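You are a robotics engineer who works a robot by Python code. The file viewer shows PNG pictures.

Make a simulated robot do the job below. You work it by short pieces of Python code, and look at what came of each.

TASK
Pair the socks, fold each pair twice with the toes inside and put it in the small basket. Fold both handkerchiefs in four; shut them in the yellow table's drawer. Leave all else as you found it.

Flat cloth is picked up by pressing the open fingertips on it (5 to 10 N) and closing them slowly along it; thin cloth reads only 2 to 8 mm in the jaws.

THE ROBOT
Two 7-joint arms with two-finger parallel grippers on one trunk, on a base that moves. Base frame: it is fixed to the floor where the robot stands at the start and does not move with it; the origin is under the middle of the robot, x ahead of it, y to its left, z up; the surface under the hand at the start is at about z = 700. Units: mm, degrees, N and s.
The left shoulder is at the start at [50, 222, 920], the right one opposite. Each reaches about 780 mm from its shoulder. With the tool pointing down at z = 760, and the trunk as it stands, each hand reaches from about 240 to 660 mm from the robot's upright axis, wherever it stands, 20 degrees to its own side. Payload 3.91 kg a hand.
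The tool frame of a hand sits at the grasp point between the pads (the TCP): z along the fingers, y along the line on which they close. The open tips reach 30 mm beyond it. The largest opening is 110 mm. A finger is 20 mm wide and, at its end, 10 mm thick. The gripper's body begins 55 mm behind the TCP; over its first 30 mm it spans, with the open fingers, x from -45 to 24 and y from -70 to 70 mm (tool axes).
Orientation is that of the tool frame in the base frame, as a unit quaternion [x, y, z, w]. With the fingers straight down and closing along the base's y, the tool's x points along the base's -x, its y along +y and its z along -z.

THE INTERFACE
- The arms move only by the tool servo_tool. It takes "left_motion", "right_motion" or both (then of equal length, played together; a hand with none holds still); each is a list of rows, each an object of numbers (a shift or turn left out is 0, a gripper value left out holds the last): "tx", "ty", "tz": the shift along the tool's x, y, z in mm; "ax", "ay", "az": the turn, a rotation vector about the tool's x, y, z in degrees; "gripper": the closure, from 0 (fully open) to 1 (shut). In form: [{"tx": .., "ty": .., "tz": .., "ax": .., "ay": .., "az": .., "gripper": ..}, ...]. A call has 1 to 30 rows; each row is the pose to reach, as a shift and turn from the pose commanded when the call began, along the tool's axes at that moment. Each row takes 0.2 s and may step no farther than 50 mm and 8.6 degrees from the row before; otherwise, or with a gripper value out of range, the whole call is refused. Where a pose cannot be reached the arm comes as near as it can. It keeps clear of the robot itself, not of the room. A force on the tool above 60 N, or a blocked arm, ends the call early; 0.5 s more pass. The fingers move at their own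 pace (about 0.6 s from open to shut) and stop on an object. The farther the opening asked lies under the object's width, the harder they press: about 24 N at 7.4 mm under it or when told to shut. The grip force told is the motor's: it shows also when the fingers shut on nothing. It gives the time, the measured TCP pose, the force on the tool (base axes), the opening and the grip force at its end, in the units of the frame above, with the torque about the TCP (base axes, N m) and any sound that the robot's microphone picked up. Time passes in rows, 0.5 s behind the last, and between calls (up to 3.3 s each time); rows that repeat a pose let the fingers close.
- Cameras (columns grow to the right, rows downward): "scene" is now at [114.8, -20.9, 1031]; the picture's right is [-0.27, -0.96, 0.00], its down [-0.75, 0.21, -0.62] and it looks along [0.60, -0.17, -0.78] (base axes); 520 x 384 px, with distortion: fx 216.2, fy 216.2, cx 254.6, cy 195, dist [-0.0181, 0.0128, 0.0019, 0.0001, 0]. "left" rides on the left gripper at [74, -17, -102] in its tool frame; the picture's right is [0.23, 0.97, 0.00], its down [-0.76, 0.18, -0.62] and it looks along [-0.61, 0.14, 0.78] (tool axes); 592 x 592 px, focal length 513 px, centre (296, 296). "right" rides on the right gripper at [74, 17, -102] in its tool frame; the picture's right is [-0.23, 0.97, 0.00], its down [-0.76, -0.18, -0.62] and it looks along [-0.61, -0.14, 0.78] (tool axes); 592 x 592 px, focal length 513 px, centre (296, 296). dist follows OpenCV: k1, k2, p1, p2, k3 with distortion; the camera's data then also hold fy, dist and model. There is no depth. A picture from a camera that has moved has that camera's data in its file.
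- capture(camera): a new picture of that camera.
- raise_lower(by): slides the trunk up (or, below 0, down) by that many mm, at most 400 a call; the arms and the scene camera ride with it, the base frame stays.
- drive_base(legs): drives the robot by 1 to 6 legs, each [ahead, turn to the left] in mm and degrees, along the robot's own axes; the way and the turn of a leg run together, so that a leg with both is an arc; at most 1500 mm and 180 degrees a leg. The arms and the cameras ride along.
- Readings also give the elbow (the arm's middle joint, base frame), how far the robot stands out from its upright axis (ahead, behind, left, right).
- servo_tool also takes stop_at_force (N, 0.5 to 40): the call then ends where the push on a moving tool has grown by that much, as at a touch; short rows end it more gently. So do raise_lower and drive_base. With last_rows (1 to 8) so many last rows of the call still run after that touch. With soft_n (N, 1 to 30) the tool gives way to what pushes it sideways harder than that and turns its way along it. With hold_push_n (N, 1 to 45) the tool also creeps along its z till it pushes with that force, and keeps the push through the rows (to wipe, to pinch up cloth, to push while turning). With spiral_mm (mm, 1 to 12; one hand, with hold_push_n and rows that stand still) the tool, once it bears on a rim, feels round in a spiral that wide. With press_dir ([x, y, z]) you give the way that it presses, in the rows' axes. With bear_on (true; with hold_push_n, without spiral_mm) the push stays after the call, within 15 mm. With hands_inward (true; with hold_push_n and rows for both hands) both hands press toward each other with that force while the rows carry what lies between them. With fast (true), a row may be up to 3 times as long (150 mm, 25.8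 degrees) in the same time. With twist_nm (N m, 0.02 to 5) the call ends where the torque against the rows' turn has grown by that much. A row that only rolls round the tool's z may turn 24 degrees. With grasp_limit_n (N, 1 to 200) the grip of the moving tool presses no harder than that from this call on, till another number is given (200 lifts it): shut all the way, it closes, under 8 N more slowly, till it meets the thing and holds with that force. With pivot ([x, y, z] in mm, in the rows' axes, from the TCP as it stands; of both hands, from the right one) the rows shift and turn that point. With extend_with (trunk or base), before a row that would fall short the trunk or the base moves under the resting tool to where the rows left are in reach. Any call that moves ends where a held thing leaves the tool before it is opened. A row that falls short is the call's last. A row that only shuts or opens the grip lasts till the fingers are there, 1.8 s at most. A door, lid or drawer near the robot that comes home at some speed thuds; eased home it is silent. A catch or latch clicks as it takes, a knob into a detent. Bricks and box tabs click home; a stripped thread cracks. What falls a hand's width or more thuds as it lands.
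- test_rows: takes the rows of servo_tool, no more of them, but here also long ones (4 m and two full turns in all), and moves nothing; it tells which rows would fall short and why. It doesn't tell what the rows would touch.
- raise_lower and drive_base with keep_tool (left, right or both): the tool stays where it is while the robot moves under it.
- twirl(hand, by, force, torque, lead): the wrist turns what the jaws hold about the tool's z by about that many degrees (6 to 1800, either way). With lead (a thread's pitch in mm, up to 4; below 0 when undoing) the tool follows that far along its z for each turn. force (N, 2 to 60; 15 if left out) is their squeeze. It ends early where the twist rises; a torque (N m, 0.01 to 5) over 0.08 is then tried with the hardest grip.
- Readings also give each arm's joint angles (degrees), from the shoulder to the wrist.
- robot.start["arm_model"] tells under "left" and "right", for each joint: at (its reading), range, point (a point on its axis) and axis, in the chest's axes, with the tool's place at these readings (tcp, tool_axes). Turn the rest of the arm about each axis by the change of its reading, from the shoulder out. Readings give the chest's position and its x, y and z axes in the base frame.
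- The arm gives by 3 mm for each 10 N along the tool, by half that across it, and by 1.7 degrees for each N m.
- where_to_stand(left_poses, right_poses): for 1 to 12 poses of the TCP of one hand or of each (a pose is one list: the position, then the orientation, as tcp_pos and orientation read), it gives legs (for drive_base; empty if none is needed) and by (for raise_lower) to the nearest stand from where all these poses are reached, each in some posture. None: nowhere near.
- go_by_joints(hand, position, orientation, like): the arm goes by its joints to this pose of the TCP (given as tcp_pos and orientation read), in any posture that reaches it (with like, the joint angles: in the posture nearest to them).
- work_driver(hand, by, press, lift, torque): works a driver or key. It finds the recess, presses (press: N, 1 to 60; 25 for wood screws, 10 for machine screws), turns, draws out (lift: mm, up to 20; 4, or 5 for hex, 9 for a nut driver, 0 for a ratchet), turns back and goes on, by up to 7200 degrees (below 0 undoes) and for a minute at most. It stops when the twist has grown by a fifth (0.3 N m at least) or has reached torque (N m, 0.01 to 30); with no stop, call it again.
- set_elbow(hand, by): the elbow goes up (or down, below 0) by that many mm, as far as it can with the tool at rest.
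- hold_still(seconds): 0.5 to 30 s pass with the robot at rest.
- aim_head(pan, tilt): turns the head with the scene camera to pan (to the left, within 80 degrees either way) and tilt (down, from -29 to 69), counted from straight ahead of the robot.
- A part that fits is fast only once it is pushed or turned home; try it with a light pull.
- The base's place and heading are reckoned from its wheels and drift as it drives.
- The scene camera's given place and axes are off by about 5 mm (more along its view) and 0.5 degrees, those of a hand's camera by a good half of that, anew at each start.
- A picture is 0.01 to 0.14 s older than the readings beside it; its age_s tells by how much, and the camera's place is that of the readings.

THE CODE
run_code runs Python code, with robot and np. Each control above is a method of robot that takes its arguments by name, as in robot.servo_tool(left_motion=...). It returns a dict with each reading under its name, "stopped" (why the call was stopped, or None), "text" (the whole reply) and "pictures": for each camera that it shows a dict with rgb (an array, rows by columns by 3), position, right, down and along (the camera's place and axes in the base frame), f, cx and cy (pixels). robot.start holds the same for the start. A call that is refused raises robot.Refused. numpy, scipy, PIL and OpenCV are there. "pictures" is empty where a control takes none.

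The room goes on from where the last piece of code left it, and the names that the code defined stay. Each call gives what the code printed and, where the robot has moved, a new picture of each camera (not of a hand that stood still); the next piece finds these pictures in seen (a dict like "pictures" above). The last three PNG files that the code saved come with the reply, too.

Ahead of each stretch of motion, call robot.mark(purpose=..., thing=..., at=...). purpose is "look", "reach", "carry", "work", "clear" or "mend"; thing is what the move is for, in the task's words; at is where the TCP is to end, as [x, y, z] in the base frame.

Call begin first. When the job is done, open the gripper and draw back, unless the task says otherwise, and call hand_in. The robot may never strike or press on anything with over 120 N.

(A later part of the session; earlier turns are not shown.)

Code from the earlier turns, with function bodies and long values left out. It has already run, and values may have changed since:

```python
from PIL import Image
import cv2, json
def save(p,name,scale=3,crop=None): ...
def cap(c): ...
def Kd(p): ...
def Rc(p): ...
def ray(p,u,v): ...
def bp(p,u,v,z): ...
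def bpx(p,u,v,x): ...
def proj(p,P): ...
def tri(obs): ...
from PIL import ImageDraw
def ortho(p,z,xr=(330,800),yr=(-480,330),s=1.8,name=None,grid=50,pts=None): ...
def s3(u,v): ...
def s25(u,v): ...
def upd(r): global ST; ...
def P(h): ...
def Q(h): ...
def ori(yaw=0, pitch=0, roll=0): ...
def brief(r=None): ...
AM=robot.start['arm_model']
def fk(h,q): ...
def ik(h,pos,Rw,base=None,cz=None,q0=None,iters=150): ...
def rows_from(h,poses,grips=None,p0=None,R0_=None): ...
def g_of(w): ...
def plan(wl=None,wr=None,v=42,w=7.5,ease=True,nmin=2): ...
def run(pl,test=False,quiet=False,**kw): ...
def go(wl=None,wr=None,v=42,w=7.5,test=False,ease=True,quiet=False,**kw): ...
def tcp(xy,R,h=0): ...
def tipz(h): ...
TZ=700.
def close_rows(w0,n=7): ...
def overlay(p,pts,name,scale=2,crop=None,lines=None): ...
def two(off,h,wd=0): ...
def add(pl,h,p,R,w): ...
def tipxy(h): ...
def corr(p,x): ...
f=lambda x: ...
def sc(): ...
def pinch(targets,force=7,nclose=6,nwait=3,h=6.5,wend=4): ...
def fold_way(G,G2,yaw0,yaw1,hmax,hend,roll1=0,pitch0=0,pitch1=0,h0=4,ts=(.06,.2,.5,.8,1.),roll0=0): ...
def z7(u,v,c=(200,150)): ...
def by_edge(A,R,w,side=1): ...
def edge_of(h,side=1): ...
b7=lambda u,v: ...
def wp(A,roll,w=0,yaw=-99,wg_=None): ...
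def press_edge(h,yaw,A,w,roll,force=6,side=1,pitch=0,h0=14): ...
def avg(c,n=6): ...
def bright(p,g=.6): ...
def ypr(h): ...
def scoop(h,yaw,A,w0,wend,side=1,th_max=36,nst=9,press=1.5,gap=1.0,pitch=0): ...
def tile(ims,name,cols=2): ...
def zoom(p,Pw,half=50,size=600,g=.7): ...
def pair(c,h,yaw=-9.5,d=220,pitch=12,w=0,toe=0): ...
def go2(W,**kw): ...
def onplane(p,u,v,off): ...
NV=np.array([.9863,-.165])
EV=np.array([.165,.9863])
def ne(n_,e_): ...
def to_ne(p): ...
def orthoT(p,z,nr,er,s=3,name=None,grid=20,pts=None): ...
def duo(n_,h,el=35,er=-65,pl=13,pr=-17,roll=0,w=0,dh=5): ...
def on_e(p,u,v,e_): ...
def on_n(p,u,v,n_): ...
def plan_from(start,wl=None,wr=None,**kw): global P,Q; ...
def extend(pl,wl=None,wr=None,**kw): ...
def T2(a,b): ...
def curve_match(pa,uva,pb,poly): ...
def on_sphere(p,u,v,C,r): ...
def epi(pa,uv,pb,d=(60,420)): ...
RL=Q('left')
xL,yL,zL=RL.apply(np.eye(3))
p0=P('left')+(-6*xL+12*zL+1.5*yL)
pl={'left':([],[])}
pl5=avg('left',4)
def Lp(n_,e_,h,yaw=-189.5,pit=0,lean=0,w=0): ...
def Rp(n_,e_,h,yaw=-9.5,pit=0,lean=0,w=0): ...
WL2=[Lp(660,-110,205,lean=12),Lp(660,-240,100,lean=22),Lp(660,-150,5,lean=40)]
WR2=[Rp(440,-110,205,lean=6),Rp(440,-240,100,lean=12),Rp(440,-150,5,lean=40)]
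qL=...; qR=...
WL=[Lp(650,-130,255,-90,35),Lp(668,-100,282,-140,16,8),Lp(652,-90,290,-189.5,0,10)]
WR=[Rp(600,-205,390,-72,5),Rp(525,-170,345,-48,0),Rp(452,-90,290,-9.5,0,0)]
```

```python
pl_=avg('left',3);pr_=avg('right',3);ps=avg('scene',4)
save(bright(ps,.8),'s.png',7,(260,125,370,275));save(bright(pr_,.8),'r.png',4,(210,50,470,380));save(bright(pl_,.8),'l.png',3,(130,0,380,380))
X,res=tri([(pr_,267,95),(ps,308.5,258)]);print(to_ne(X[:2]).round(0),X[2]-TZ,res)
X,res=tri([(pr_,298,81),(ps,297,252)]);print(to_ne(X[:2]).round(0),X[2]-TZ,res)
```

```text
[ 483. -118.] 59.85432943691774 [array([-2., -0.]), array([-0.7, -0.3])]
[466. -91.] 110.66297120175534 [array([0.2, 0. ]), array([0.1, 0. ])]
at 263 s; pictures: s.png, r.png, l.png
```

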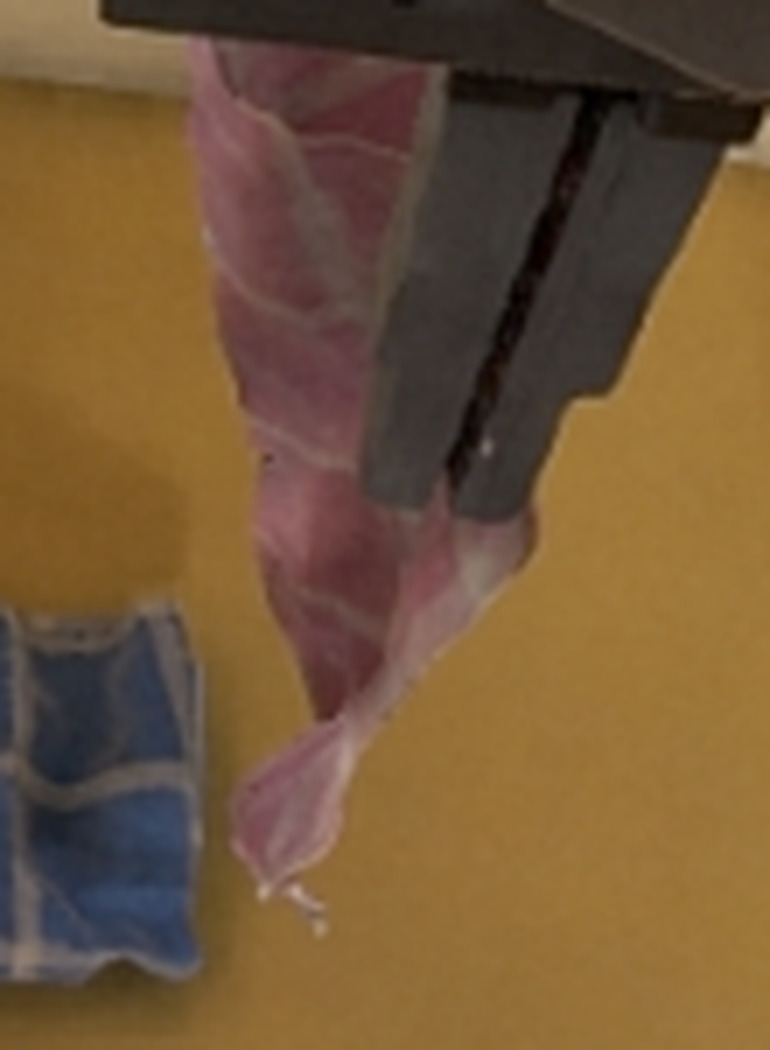

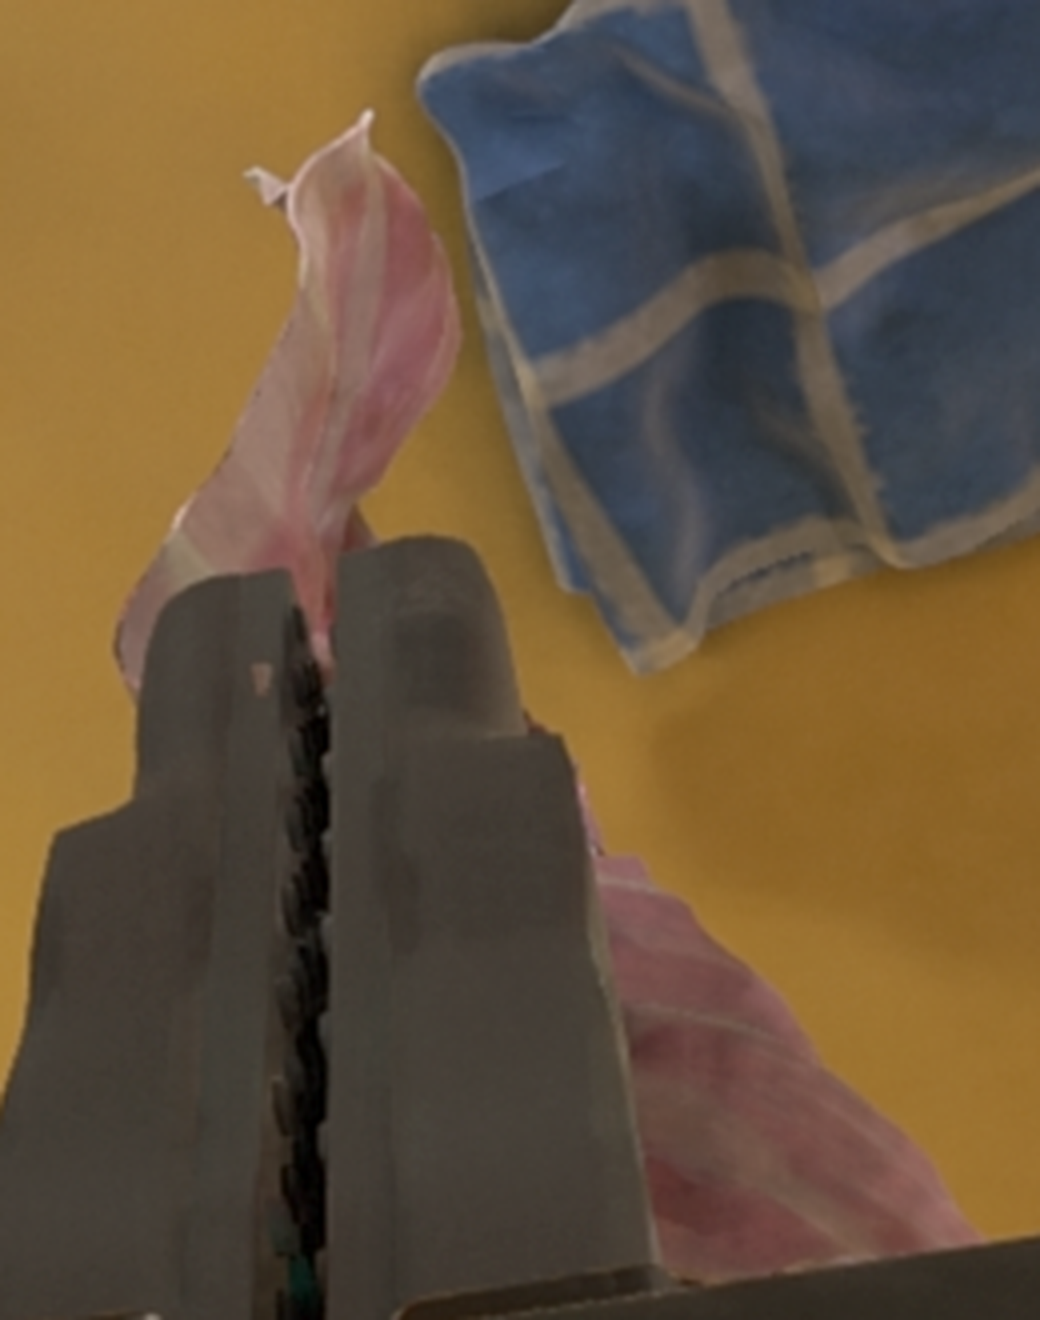

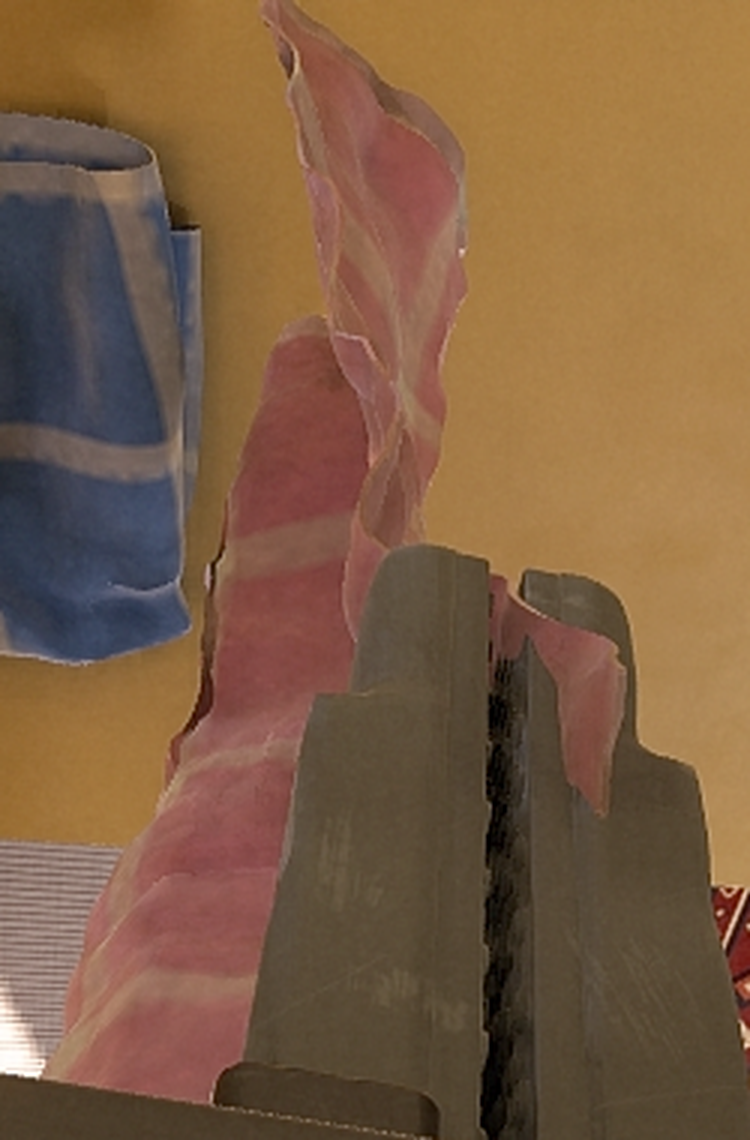

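```python
WL=[Lp(654,-112,268,lean=10)];WR=[Rp(436,-112,268,lean=2)]
robot.mark(purpose='work',thing='pink handkerchief, first fold',at=[float(a) for a in WL[-1][0]])
go(WL,WR,v=14)
pl_=avg('left',3);pr_=avg('right',3);ps=avg('scene',4)
save(bright(ps,.8),'s.png',6,(250,125,400,295));save(bright(pr_,.8),'r.png',2);save(bright(pl_,.8),'l.png',2)
```

```text
t=264.4 stopped=None base=[158.6, -85.0, -12.1] chestz=1053
 left pos=[627.4, -213.1, 997.0] ypr=(171,0,10) F=[0.2, 0.5, -0.3] w=1.8 gf=23.4 q=[98.6, 8.3, -76.8, 70.5, 97.3, -97.5, -112.8] el=[546.0, 81.0, 1102.0]
 right pos=[412.6, -182.2, 998.4] ypr=(-10,0,-2) F=[0.8, 1.7, -0.5] w=1.8 gf=15.2 q=[123.6, 23.1, -91.5, 122.1, -57.3, 85.9, -85.8] el=[370.0, -461.0, 1208.0] ["left joints allow a turn about the tool's z of: [60.0, -290.0]", "right joints allow a turn about the tool's z of: [300.0, -100.0]"]
at 266 s; pictures: scene, right, left, s.png, r.png, l.png
```

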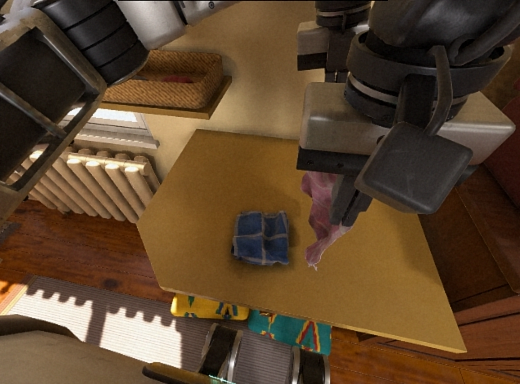

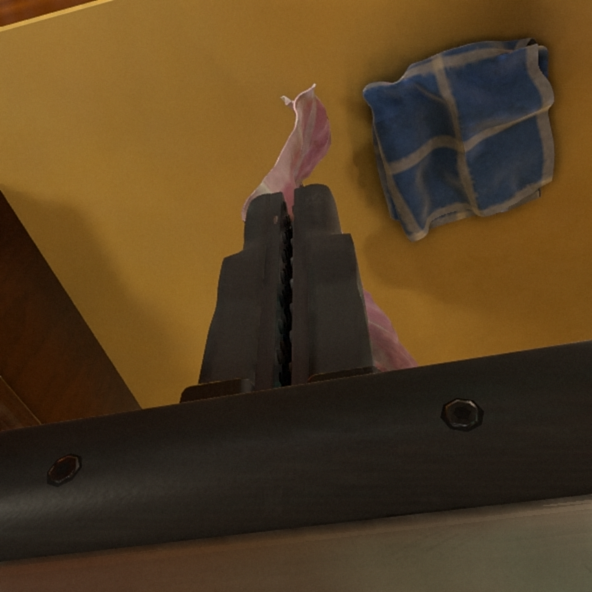

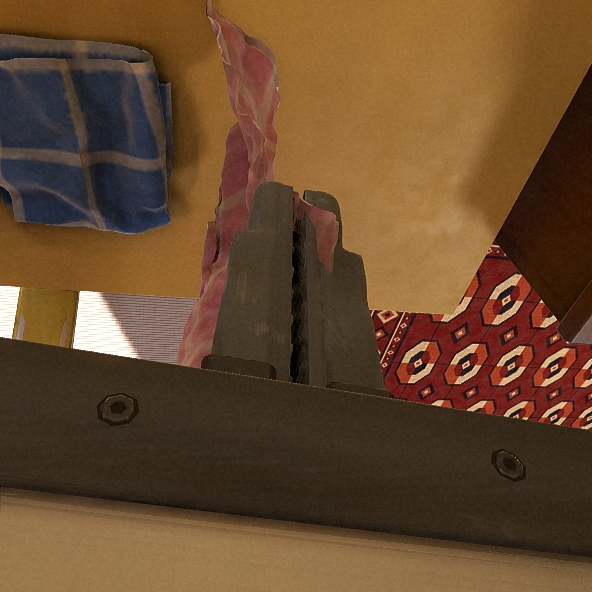

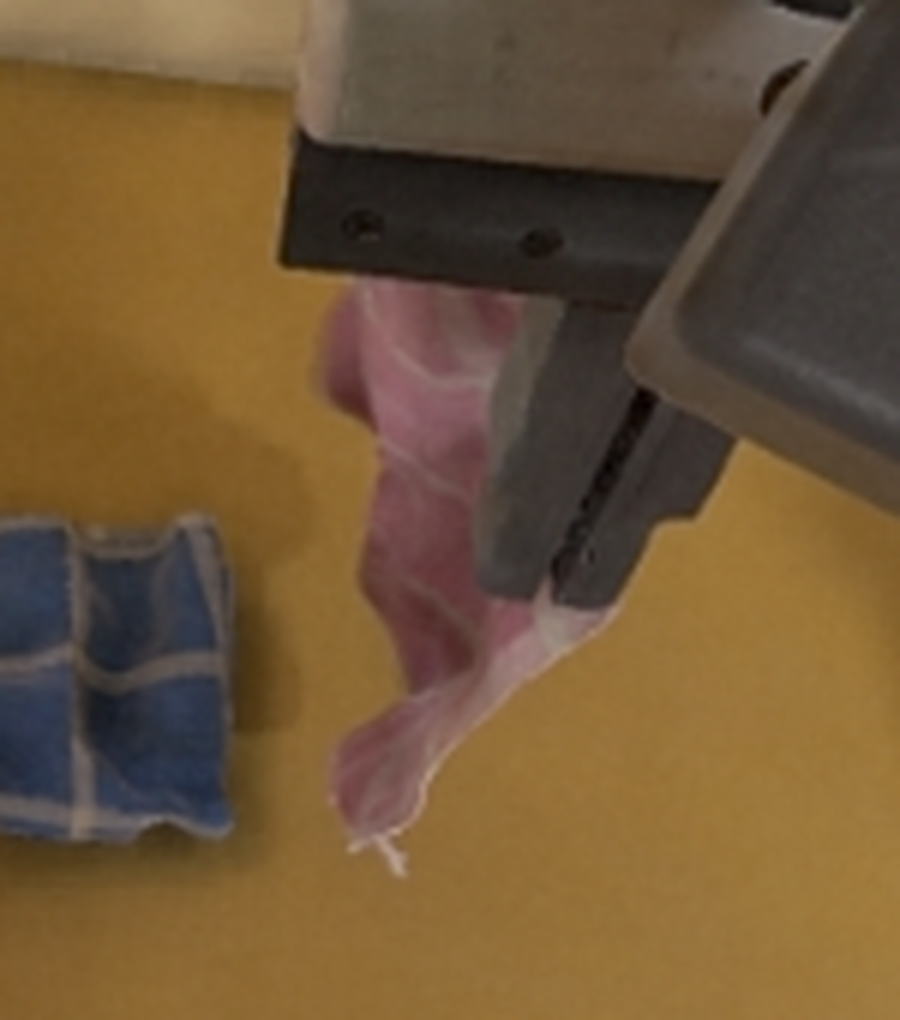

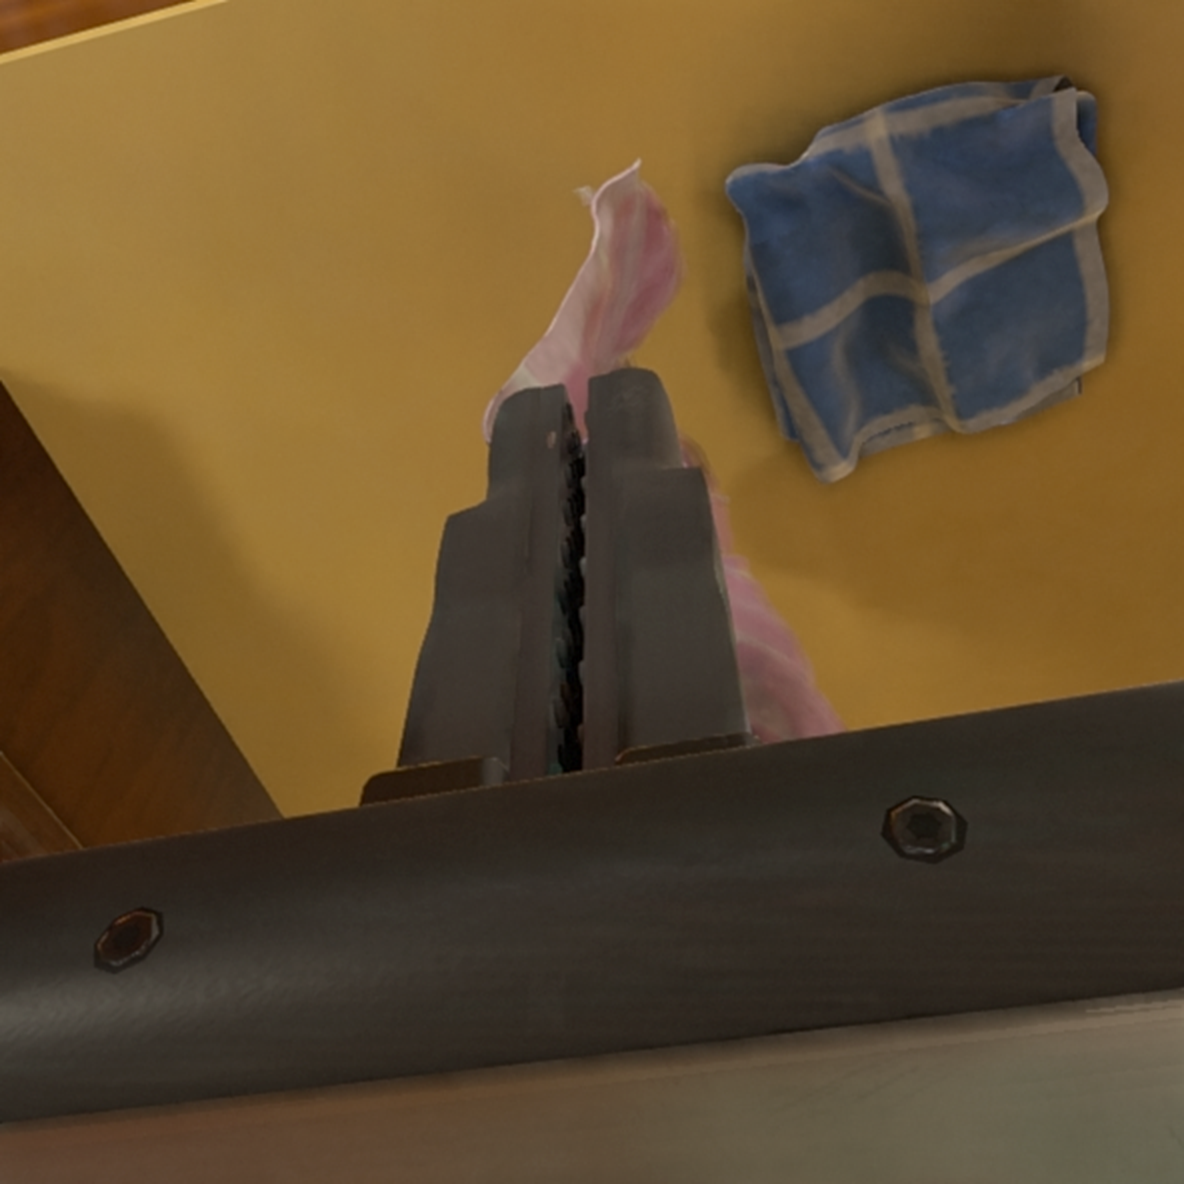

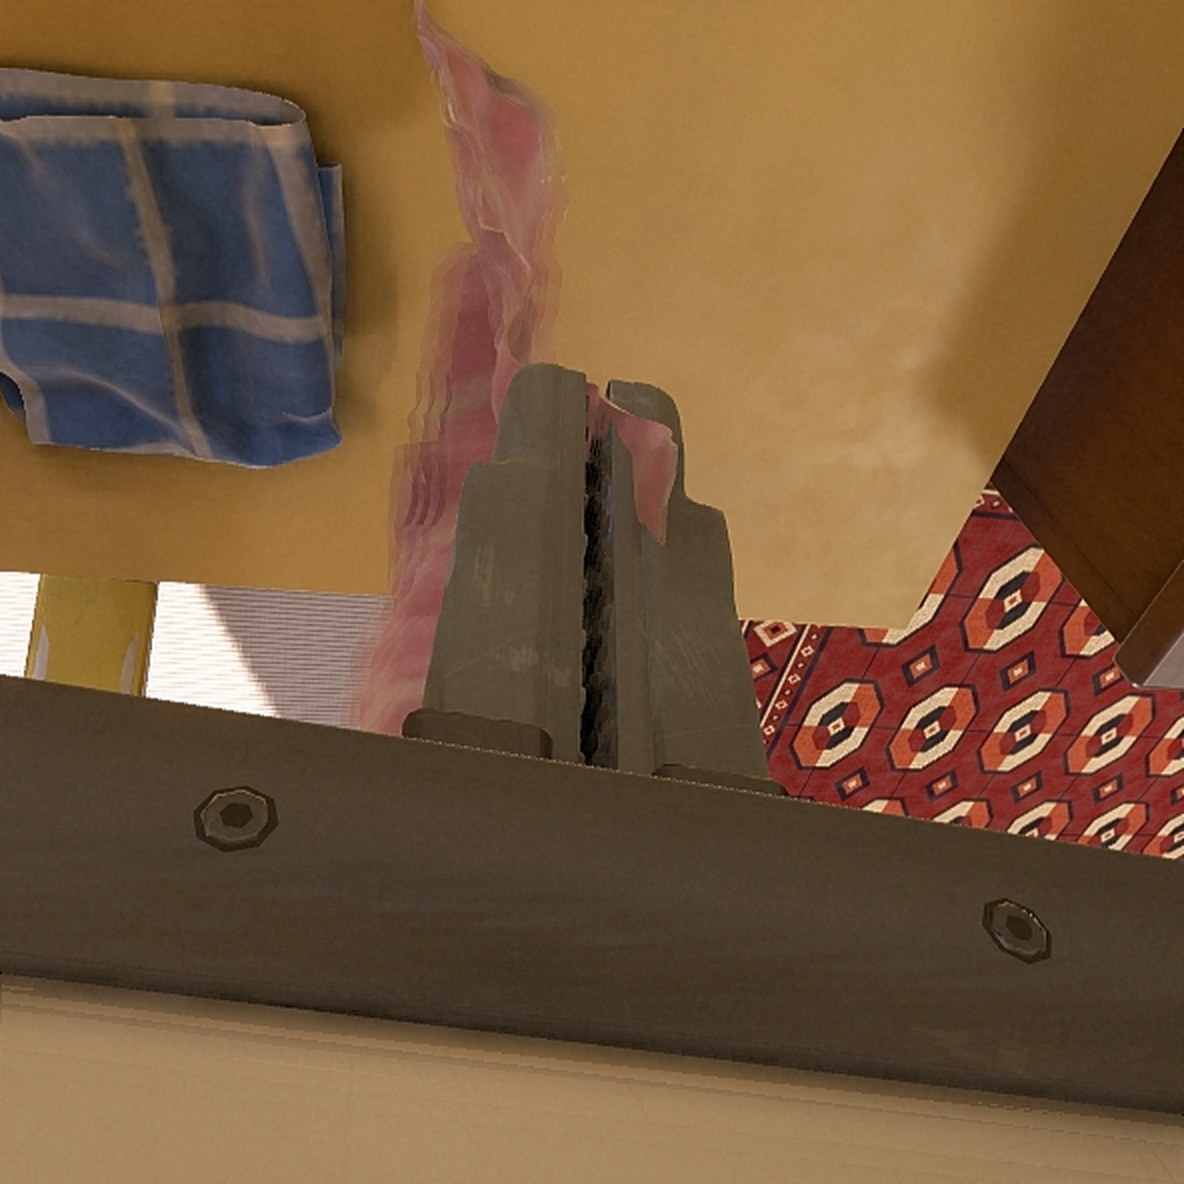

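```python
WL=[Lp(657,-112,232,lean=11),Lp(657,-158,210,lean=14),Lp(657,-215,160,lean=18)]
WR=[Rp(432,-112,232,lean=3),Rp(432,-158,210,lean=5),Rp(432,-215,160,lean=8)]
t=go(WL+[Lp(657,-275,100,lean=24)],WR+[Rp(432,-275,100,lean=12)],test=True)
go(WL,WR,v=20)
pl_=avg('left',2);pr_=avg('right',2);ps=avg('scene',3)
save(bright(ps,.8),'s.png',5,(220,115,440,315))
a=orthoT(bright(pr_,.8),702,(400,700),(-300,-40),2.4);b=orthoT(bright(pl_,.8),702,(400,700),(-300,-40),2.4);c=orthoT(bright(ps,.8),702,(400,700),(-300,-40),2.4);tile([a,b,c],'o.png',3)
```

```text
8 rows: every row is in reach
t=269.2 stopped=None base=[158.6, -85.0, -12.1] chestz=1053
 left pos=[613.8, -311.6, 889.2] ypr=(170,0,18) F=[0.2, 0.5, 0.0] w=1.8 gf=24.0 q=[86.6, -3.7, -80.6, 60.8, 89.8, -80.0, -114.1] el=[535.0, 20.0, 1039.0]
 right pos=[391.1, -279.3, 890.2] ypr=(-9,-0,-8) F=[-0.3, 0.5, -0.1] w=1.8 gf=15.9 q=[115.2, 38.2, -107.9, 138.6, -77.3, 82.4, -87.2] el=[346.0, -528.0, 1152.0] ["left joints allow a turn about the tool's z of: [50.0, -280.0]", "right joints allow a turn about the tool's z of: [280.0, -80.0]"]
at 269 s; pictures: scene, right, left, s.png, o.png
```

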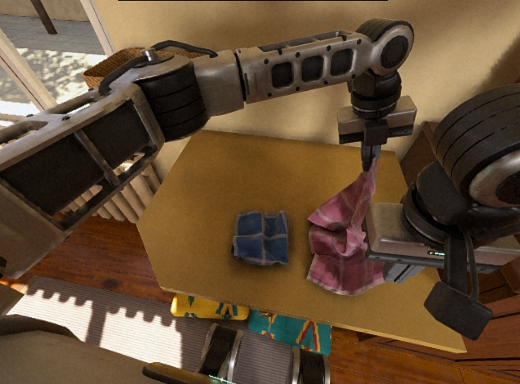

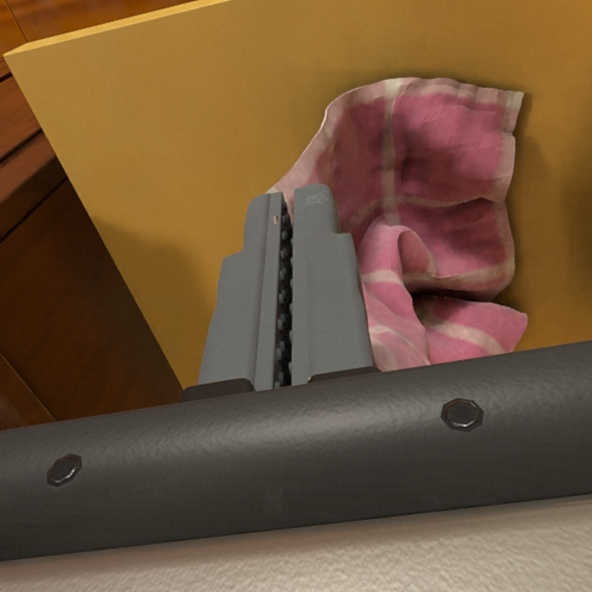

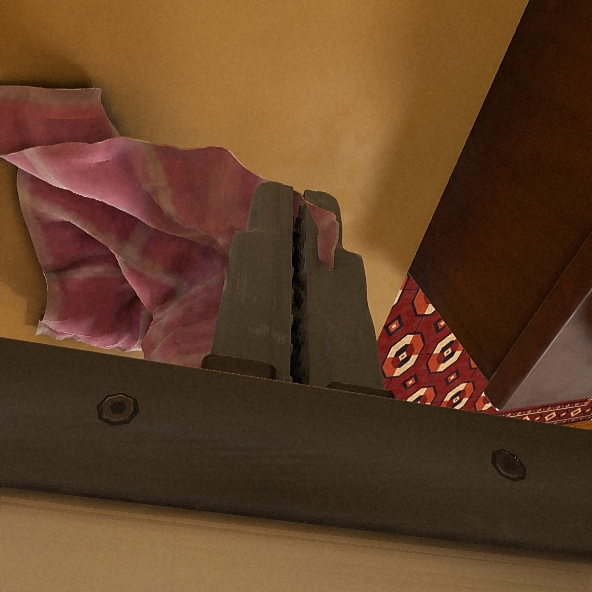

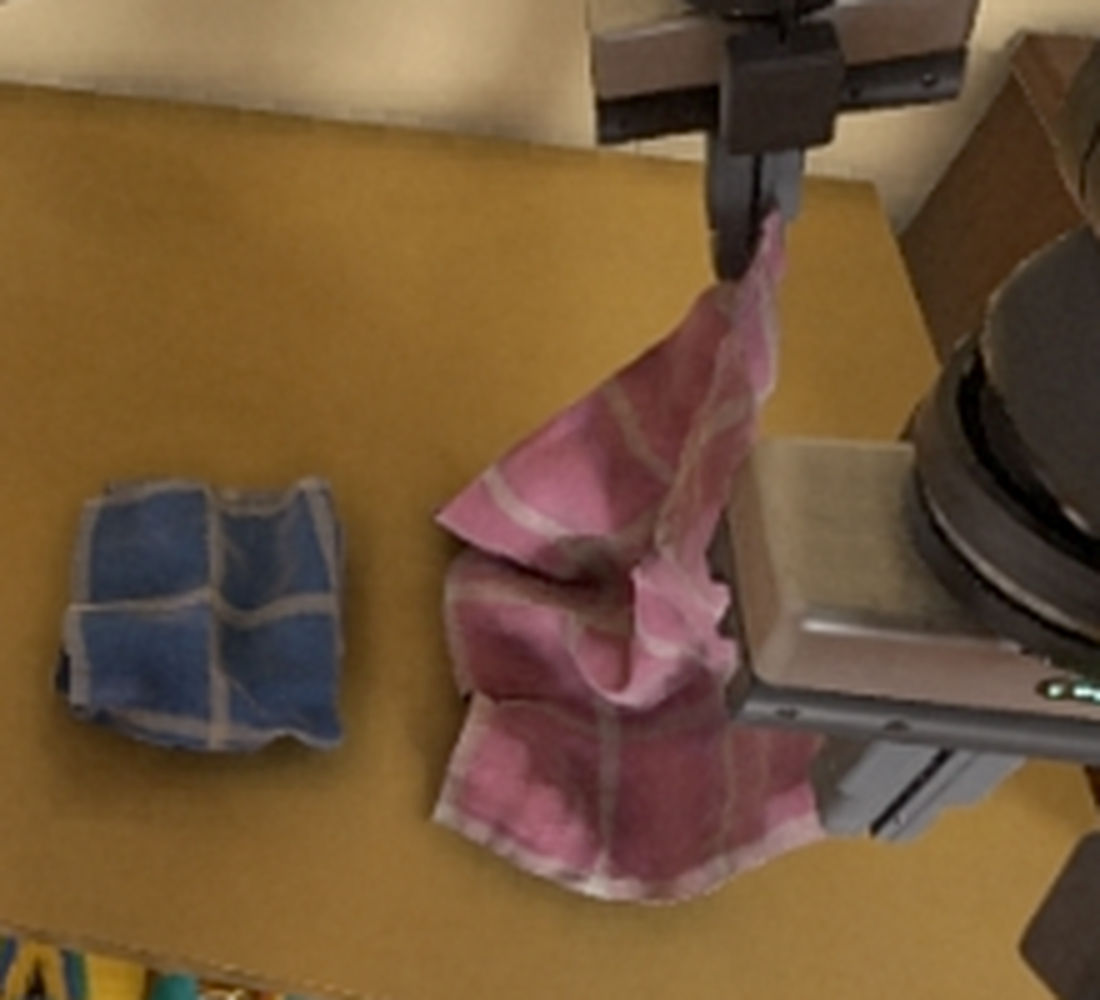

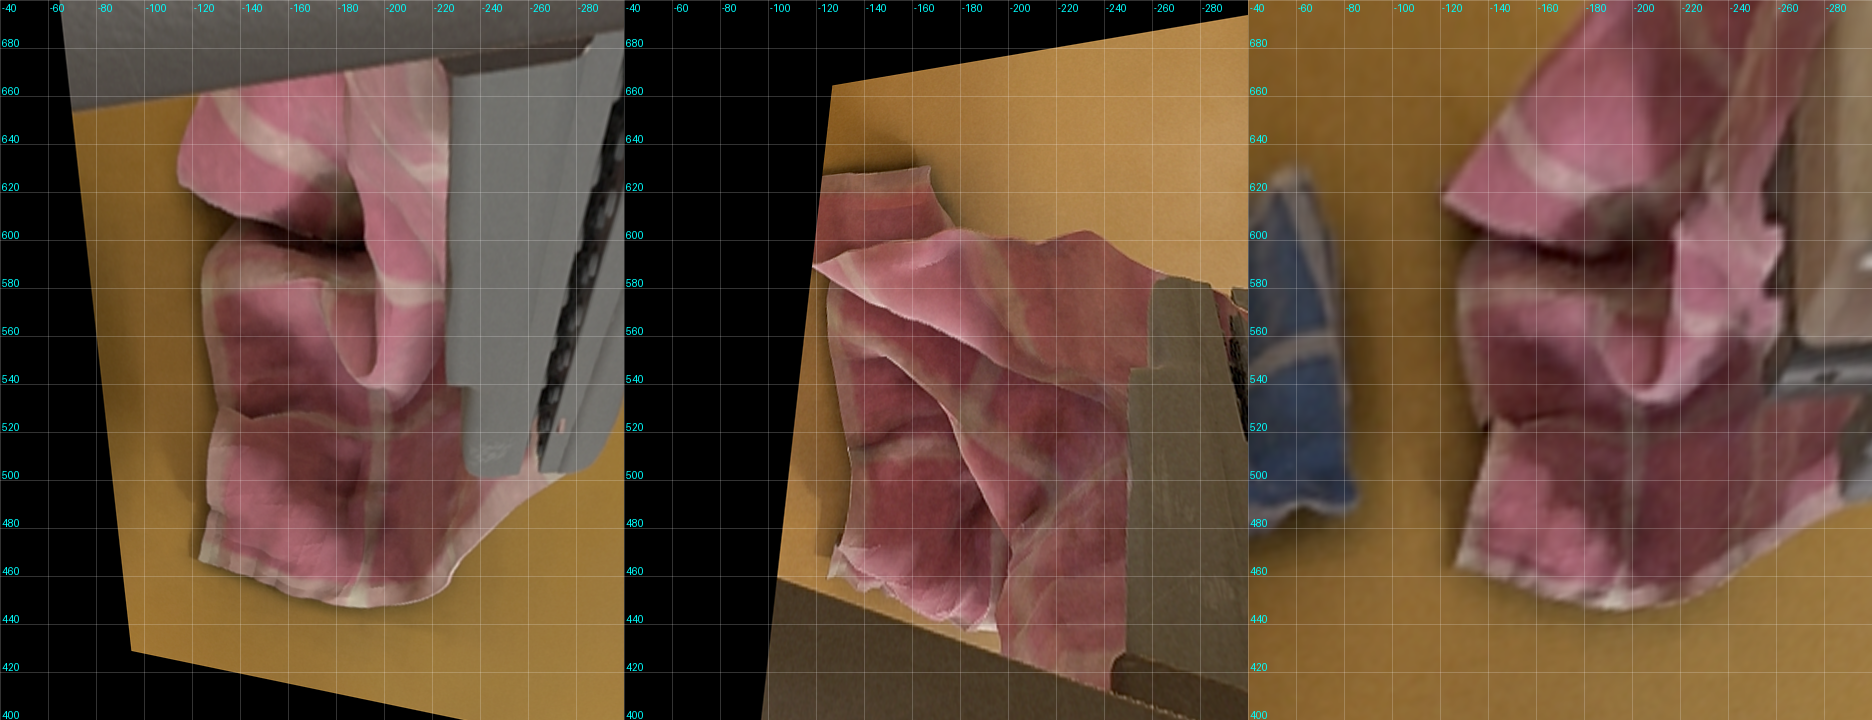

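```python
WL=[Lp(660,-200,235,lean=16),Lp(663,-190,292,lean=14)];WR=[Rp(428,-200,235,lean=5),Rp(425,-190,292,lean=2)]
robot.mark(purpose='mend',thing='pink handkerchief, lift again to shake out a pleat',at=[float(a) for a in WL[-1][0]])
t=go(WL,WR,test=True)
if 'every row' in t['text']:
    go(WL,WR,v=30)
    for i in range(2): cap('scene')
    pl_=avg('left',1);pr_=avg('right',1);ps=avg('scene',2)
    save(bright(ps,.8),'s.png',4,(260,60,520,310));save(bright(pl_,.8),'l.png',2);save(bright(pr_,.8),'r.png',2)
```

```text
5 rows: every row is in reach
t=271.1 stopped=None base=[158.6, -85.0, -12.1] chestz=1053
 left pos=[624.1, -289.6, 1021.1] ypr=(171,0,14) F=[-1.0, -0.3, -1.5] w=1.8 gf=24.2 q=[101.6, -6.6, -75.0, 50.4, 97.3, -95.7, -117.2] el=[523.0, 7.0, 1118.0]
 right pos=[387.2, -256.2, 1021.6] ypr=(-10,0,-2) F=[-0.2, 0.5, -2.5] w=1.8 gf=15.6 q=[129.2, 40.0, -91.9, 130.0, -52.4, 90.9, -93.5] el=[307.0, -526.0, 1205.0] ["left joints allow a turn about the tool's z of: [50.0, -290.0]", "right joints allow a turn about the tool's z of: [290.0, -90.0]"]
at 272 s; pictures: scene, right, left, s.png, l.png, r.png
```

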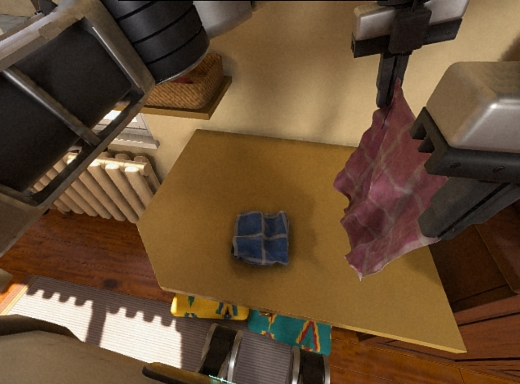

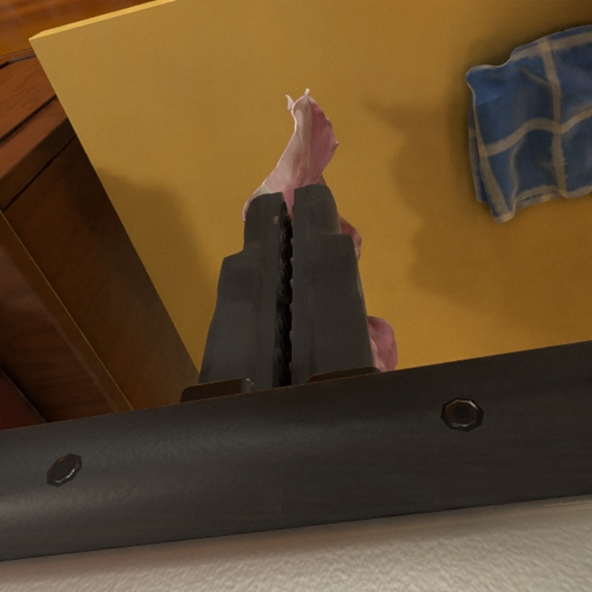

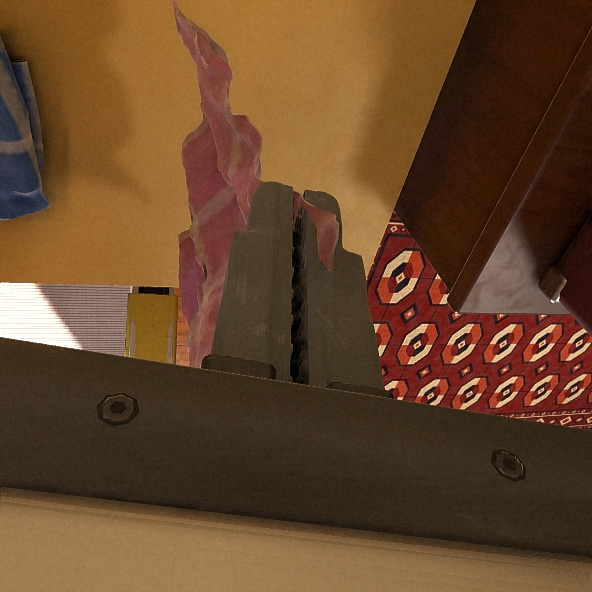

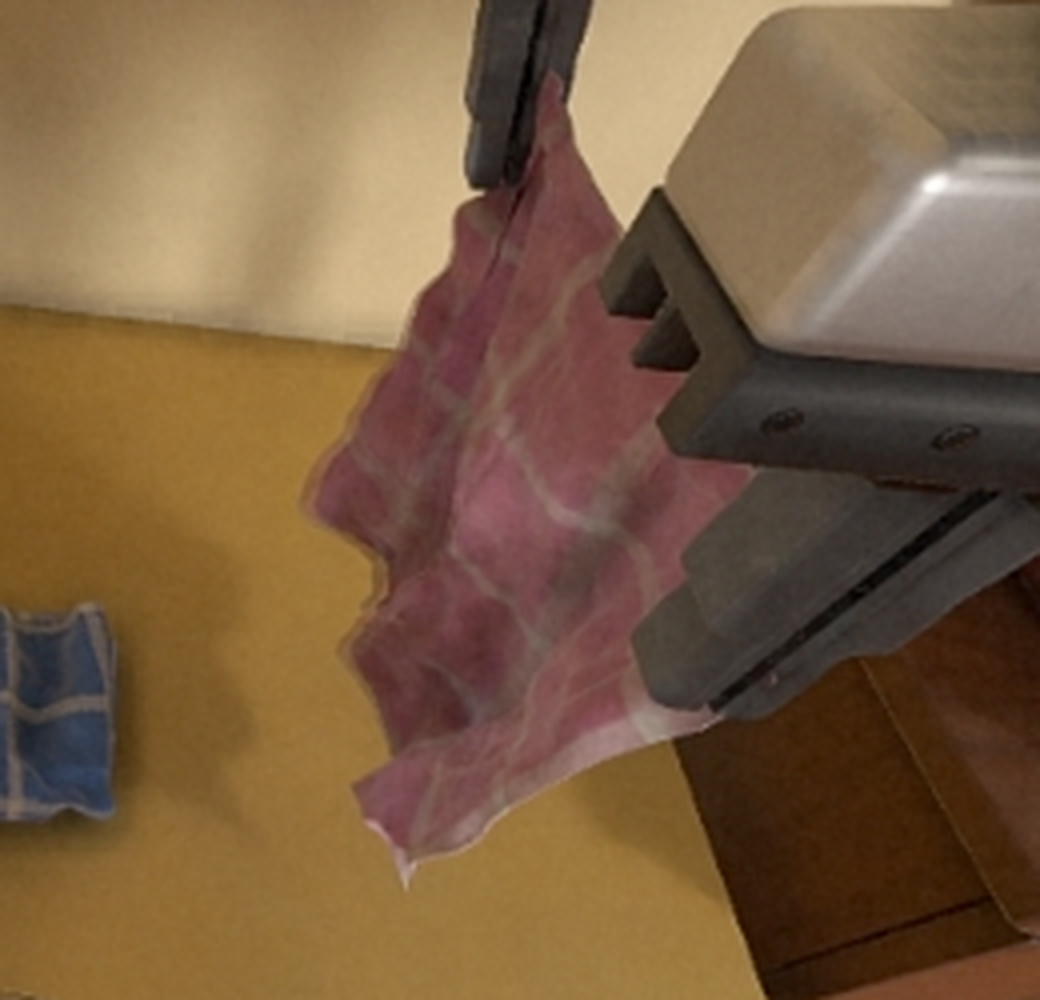

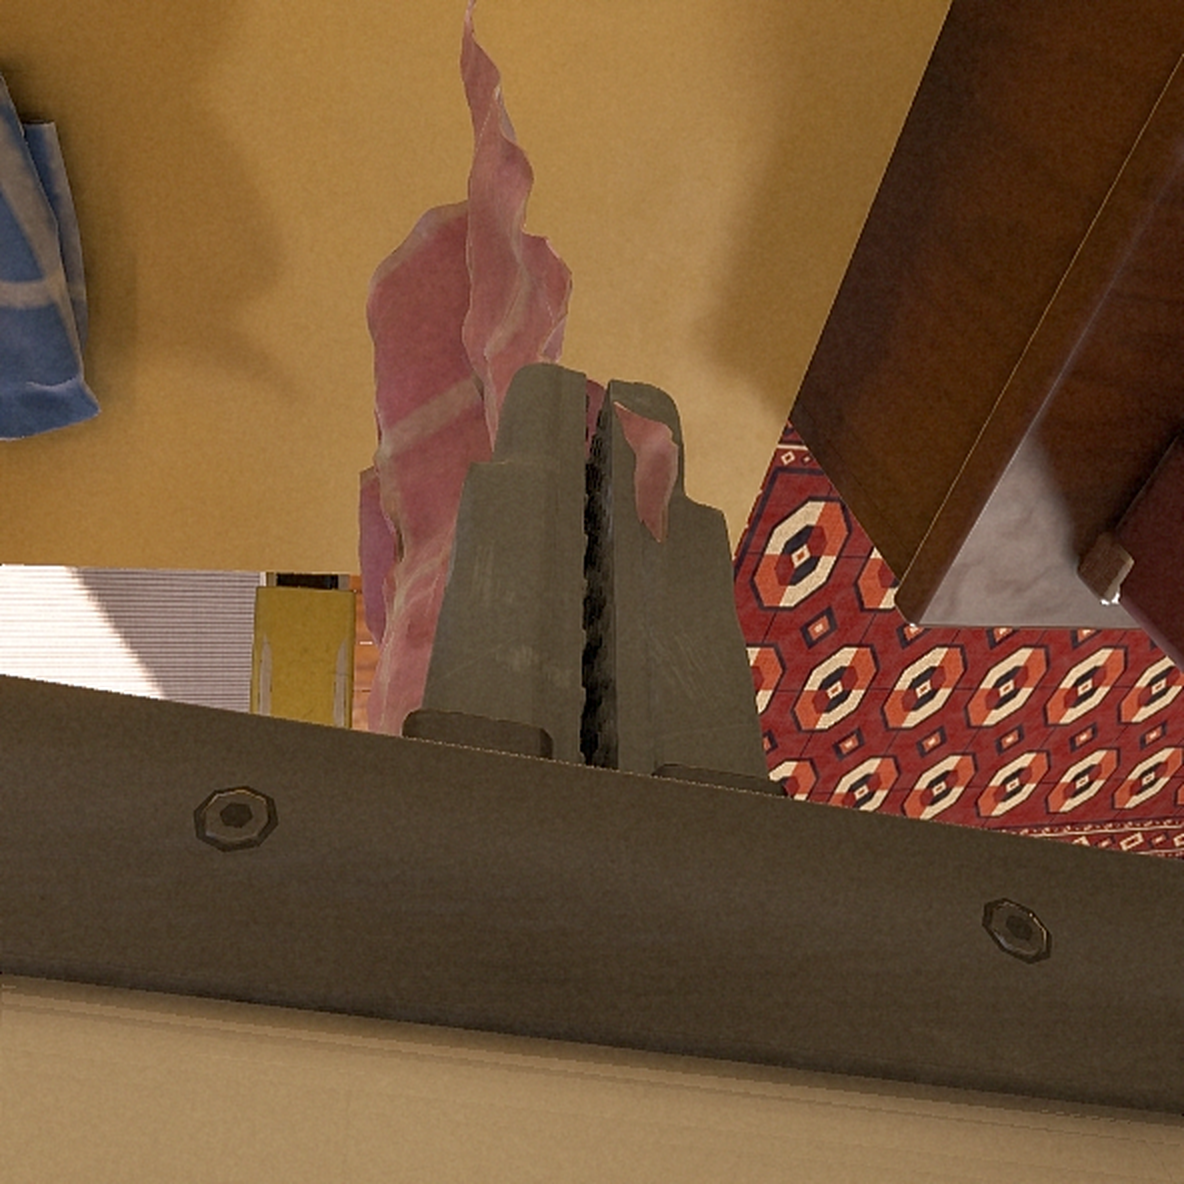

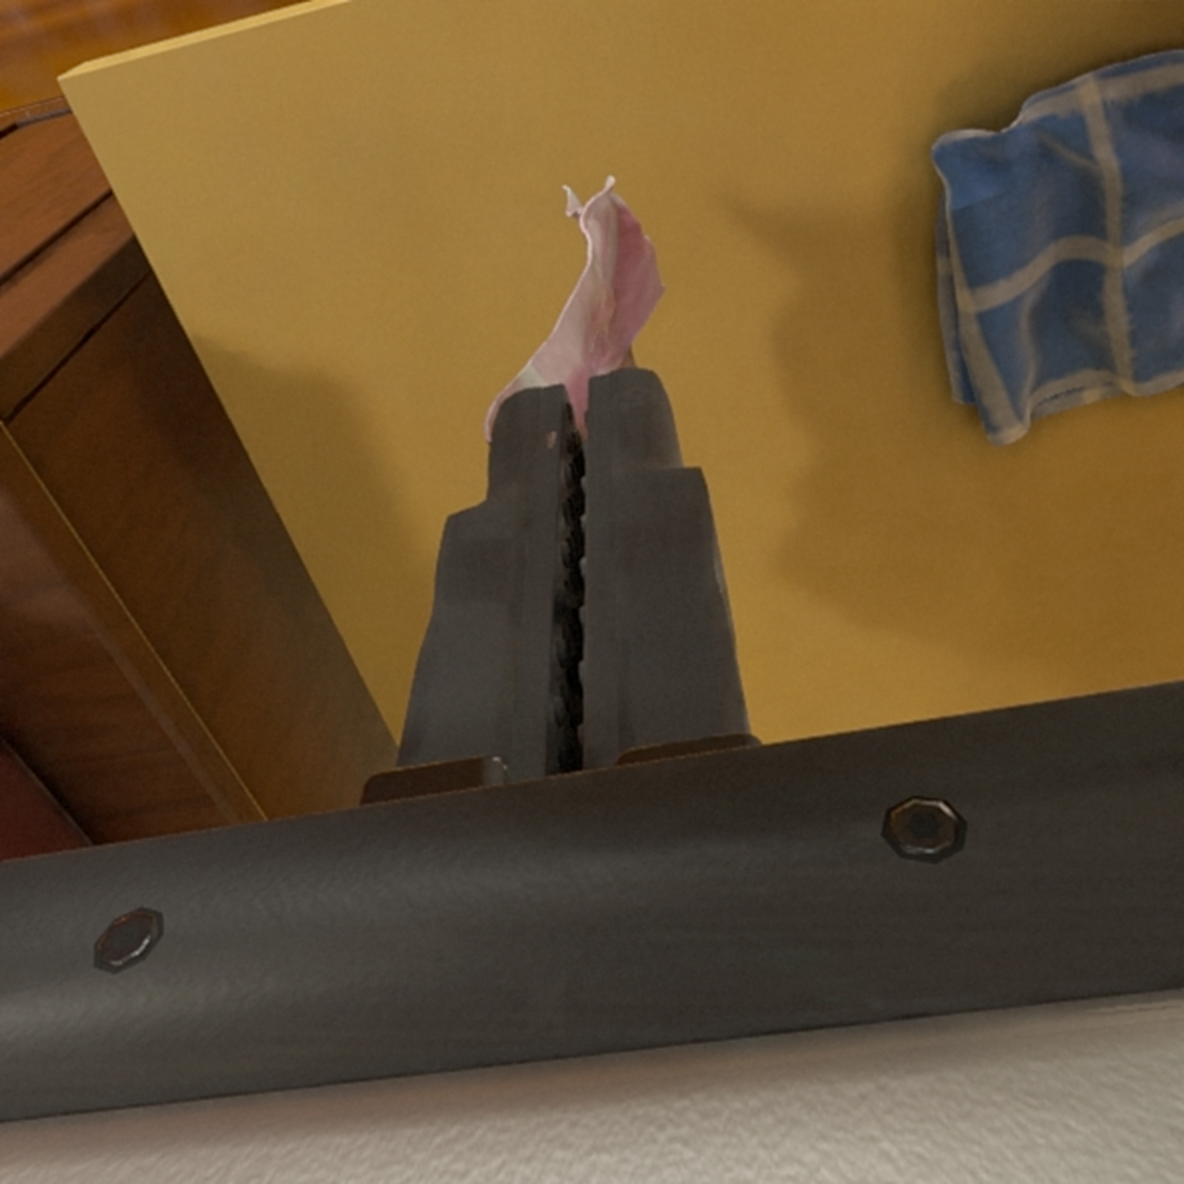

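```python
def orthoE(p,e_,nr,hr,s=3,name=None,grid=20):
    W=int((nr[1]-nr[0])*s);H=int((hr[1]-hr[0])*s)
    cc,rr=np.meshgrid(np.arange(W),np.arange(H));nn=nr[1]-cc/s;hh=hr[1]-rr/s
    Pw=np.stack([nn*NV[0]+e_*EV[0],nn*NV[1]+e_*EV[1],TZ+hh],-1).reshape(-1,3)
    uv=proj(p,Pw).reshape(H,W,2).astype(np.float32)
    I=Image.fromarray(cv2.remap(p['rgb'],uv[...,0],uv[...,1],cv2.INTER_CUBIC));D=ImageDraw.Draw(I,'RGBA')
    for x in range(int(np.ceil(hr[0]/grid))*grid,int(hr[1])+1,grid):
        r_=(hr[1]-x)*s;D.line([(0,r_),(W,r_)],fill=(255,255,255,40));D.text((2,r_-11),str(x),fill=(0,255,255,255))
    for y in range(int(np.ceil(nr[0]/grid))*grid,int(nr[1])+1,grid):
        c_=(nr[1]-y)*s;D.line([(c_,0),(c_,H)],fill=(255,255,255,40));D.text((c_+2,2),str(y),fill=(0,255,255,255))
    if name:I.save(name)
    return I
for i in range(8): cap('scene')
ps=avg('scene',4);pl_=avg('left',2);pr_=avg('right',2)
orthoE(bright(ps,.75),-190,(380,740),(-20,350),2.8,'o.png')
save(bright(ps,.75),'s.png',5,(310,65,470,295));save(bright(pl_,.8),'l.png',2.5,(130,0,400,380))
```

```text
at 274 s; pictures: o.png, s.png, l.png
```

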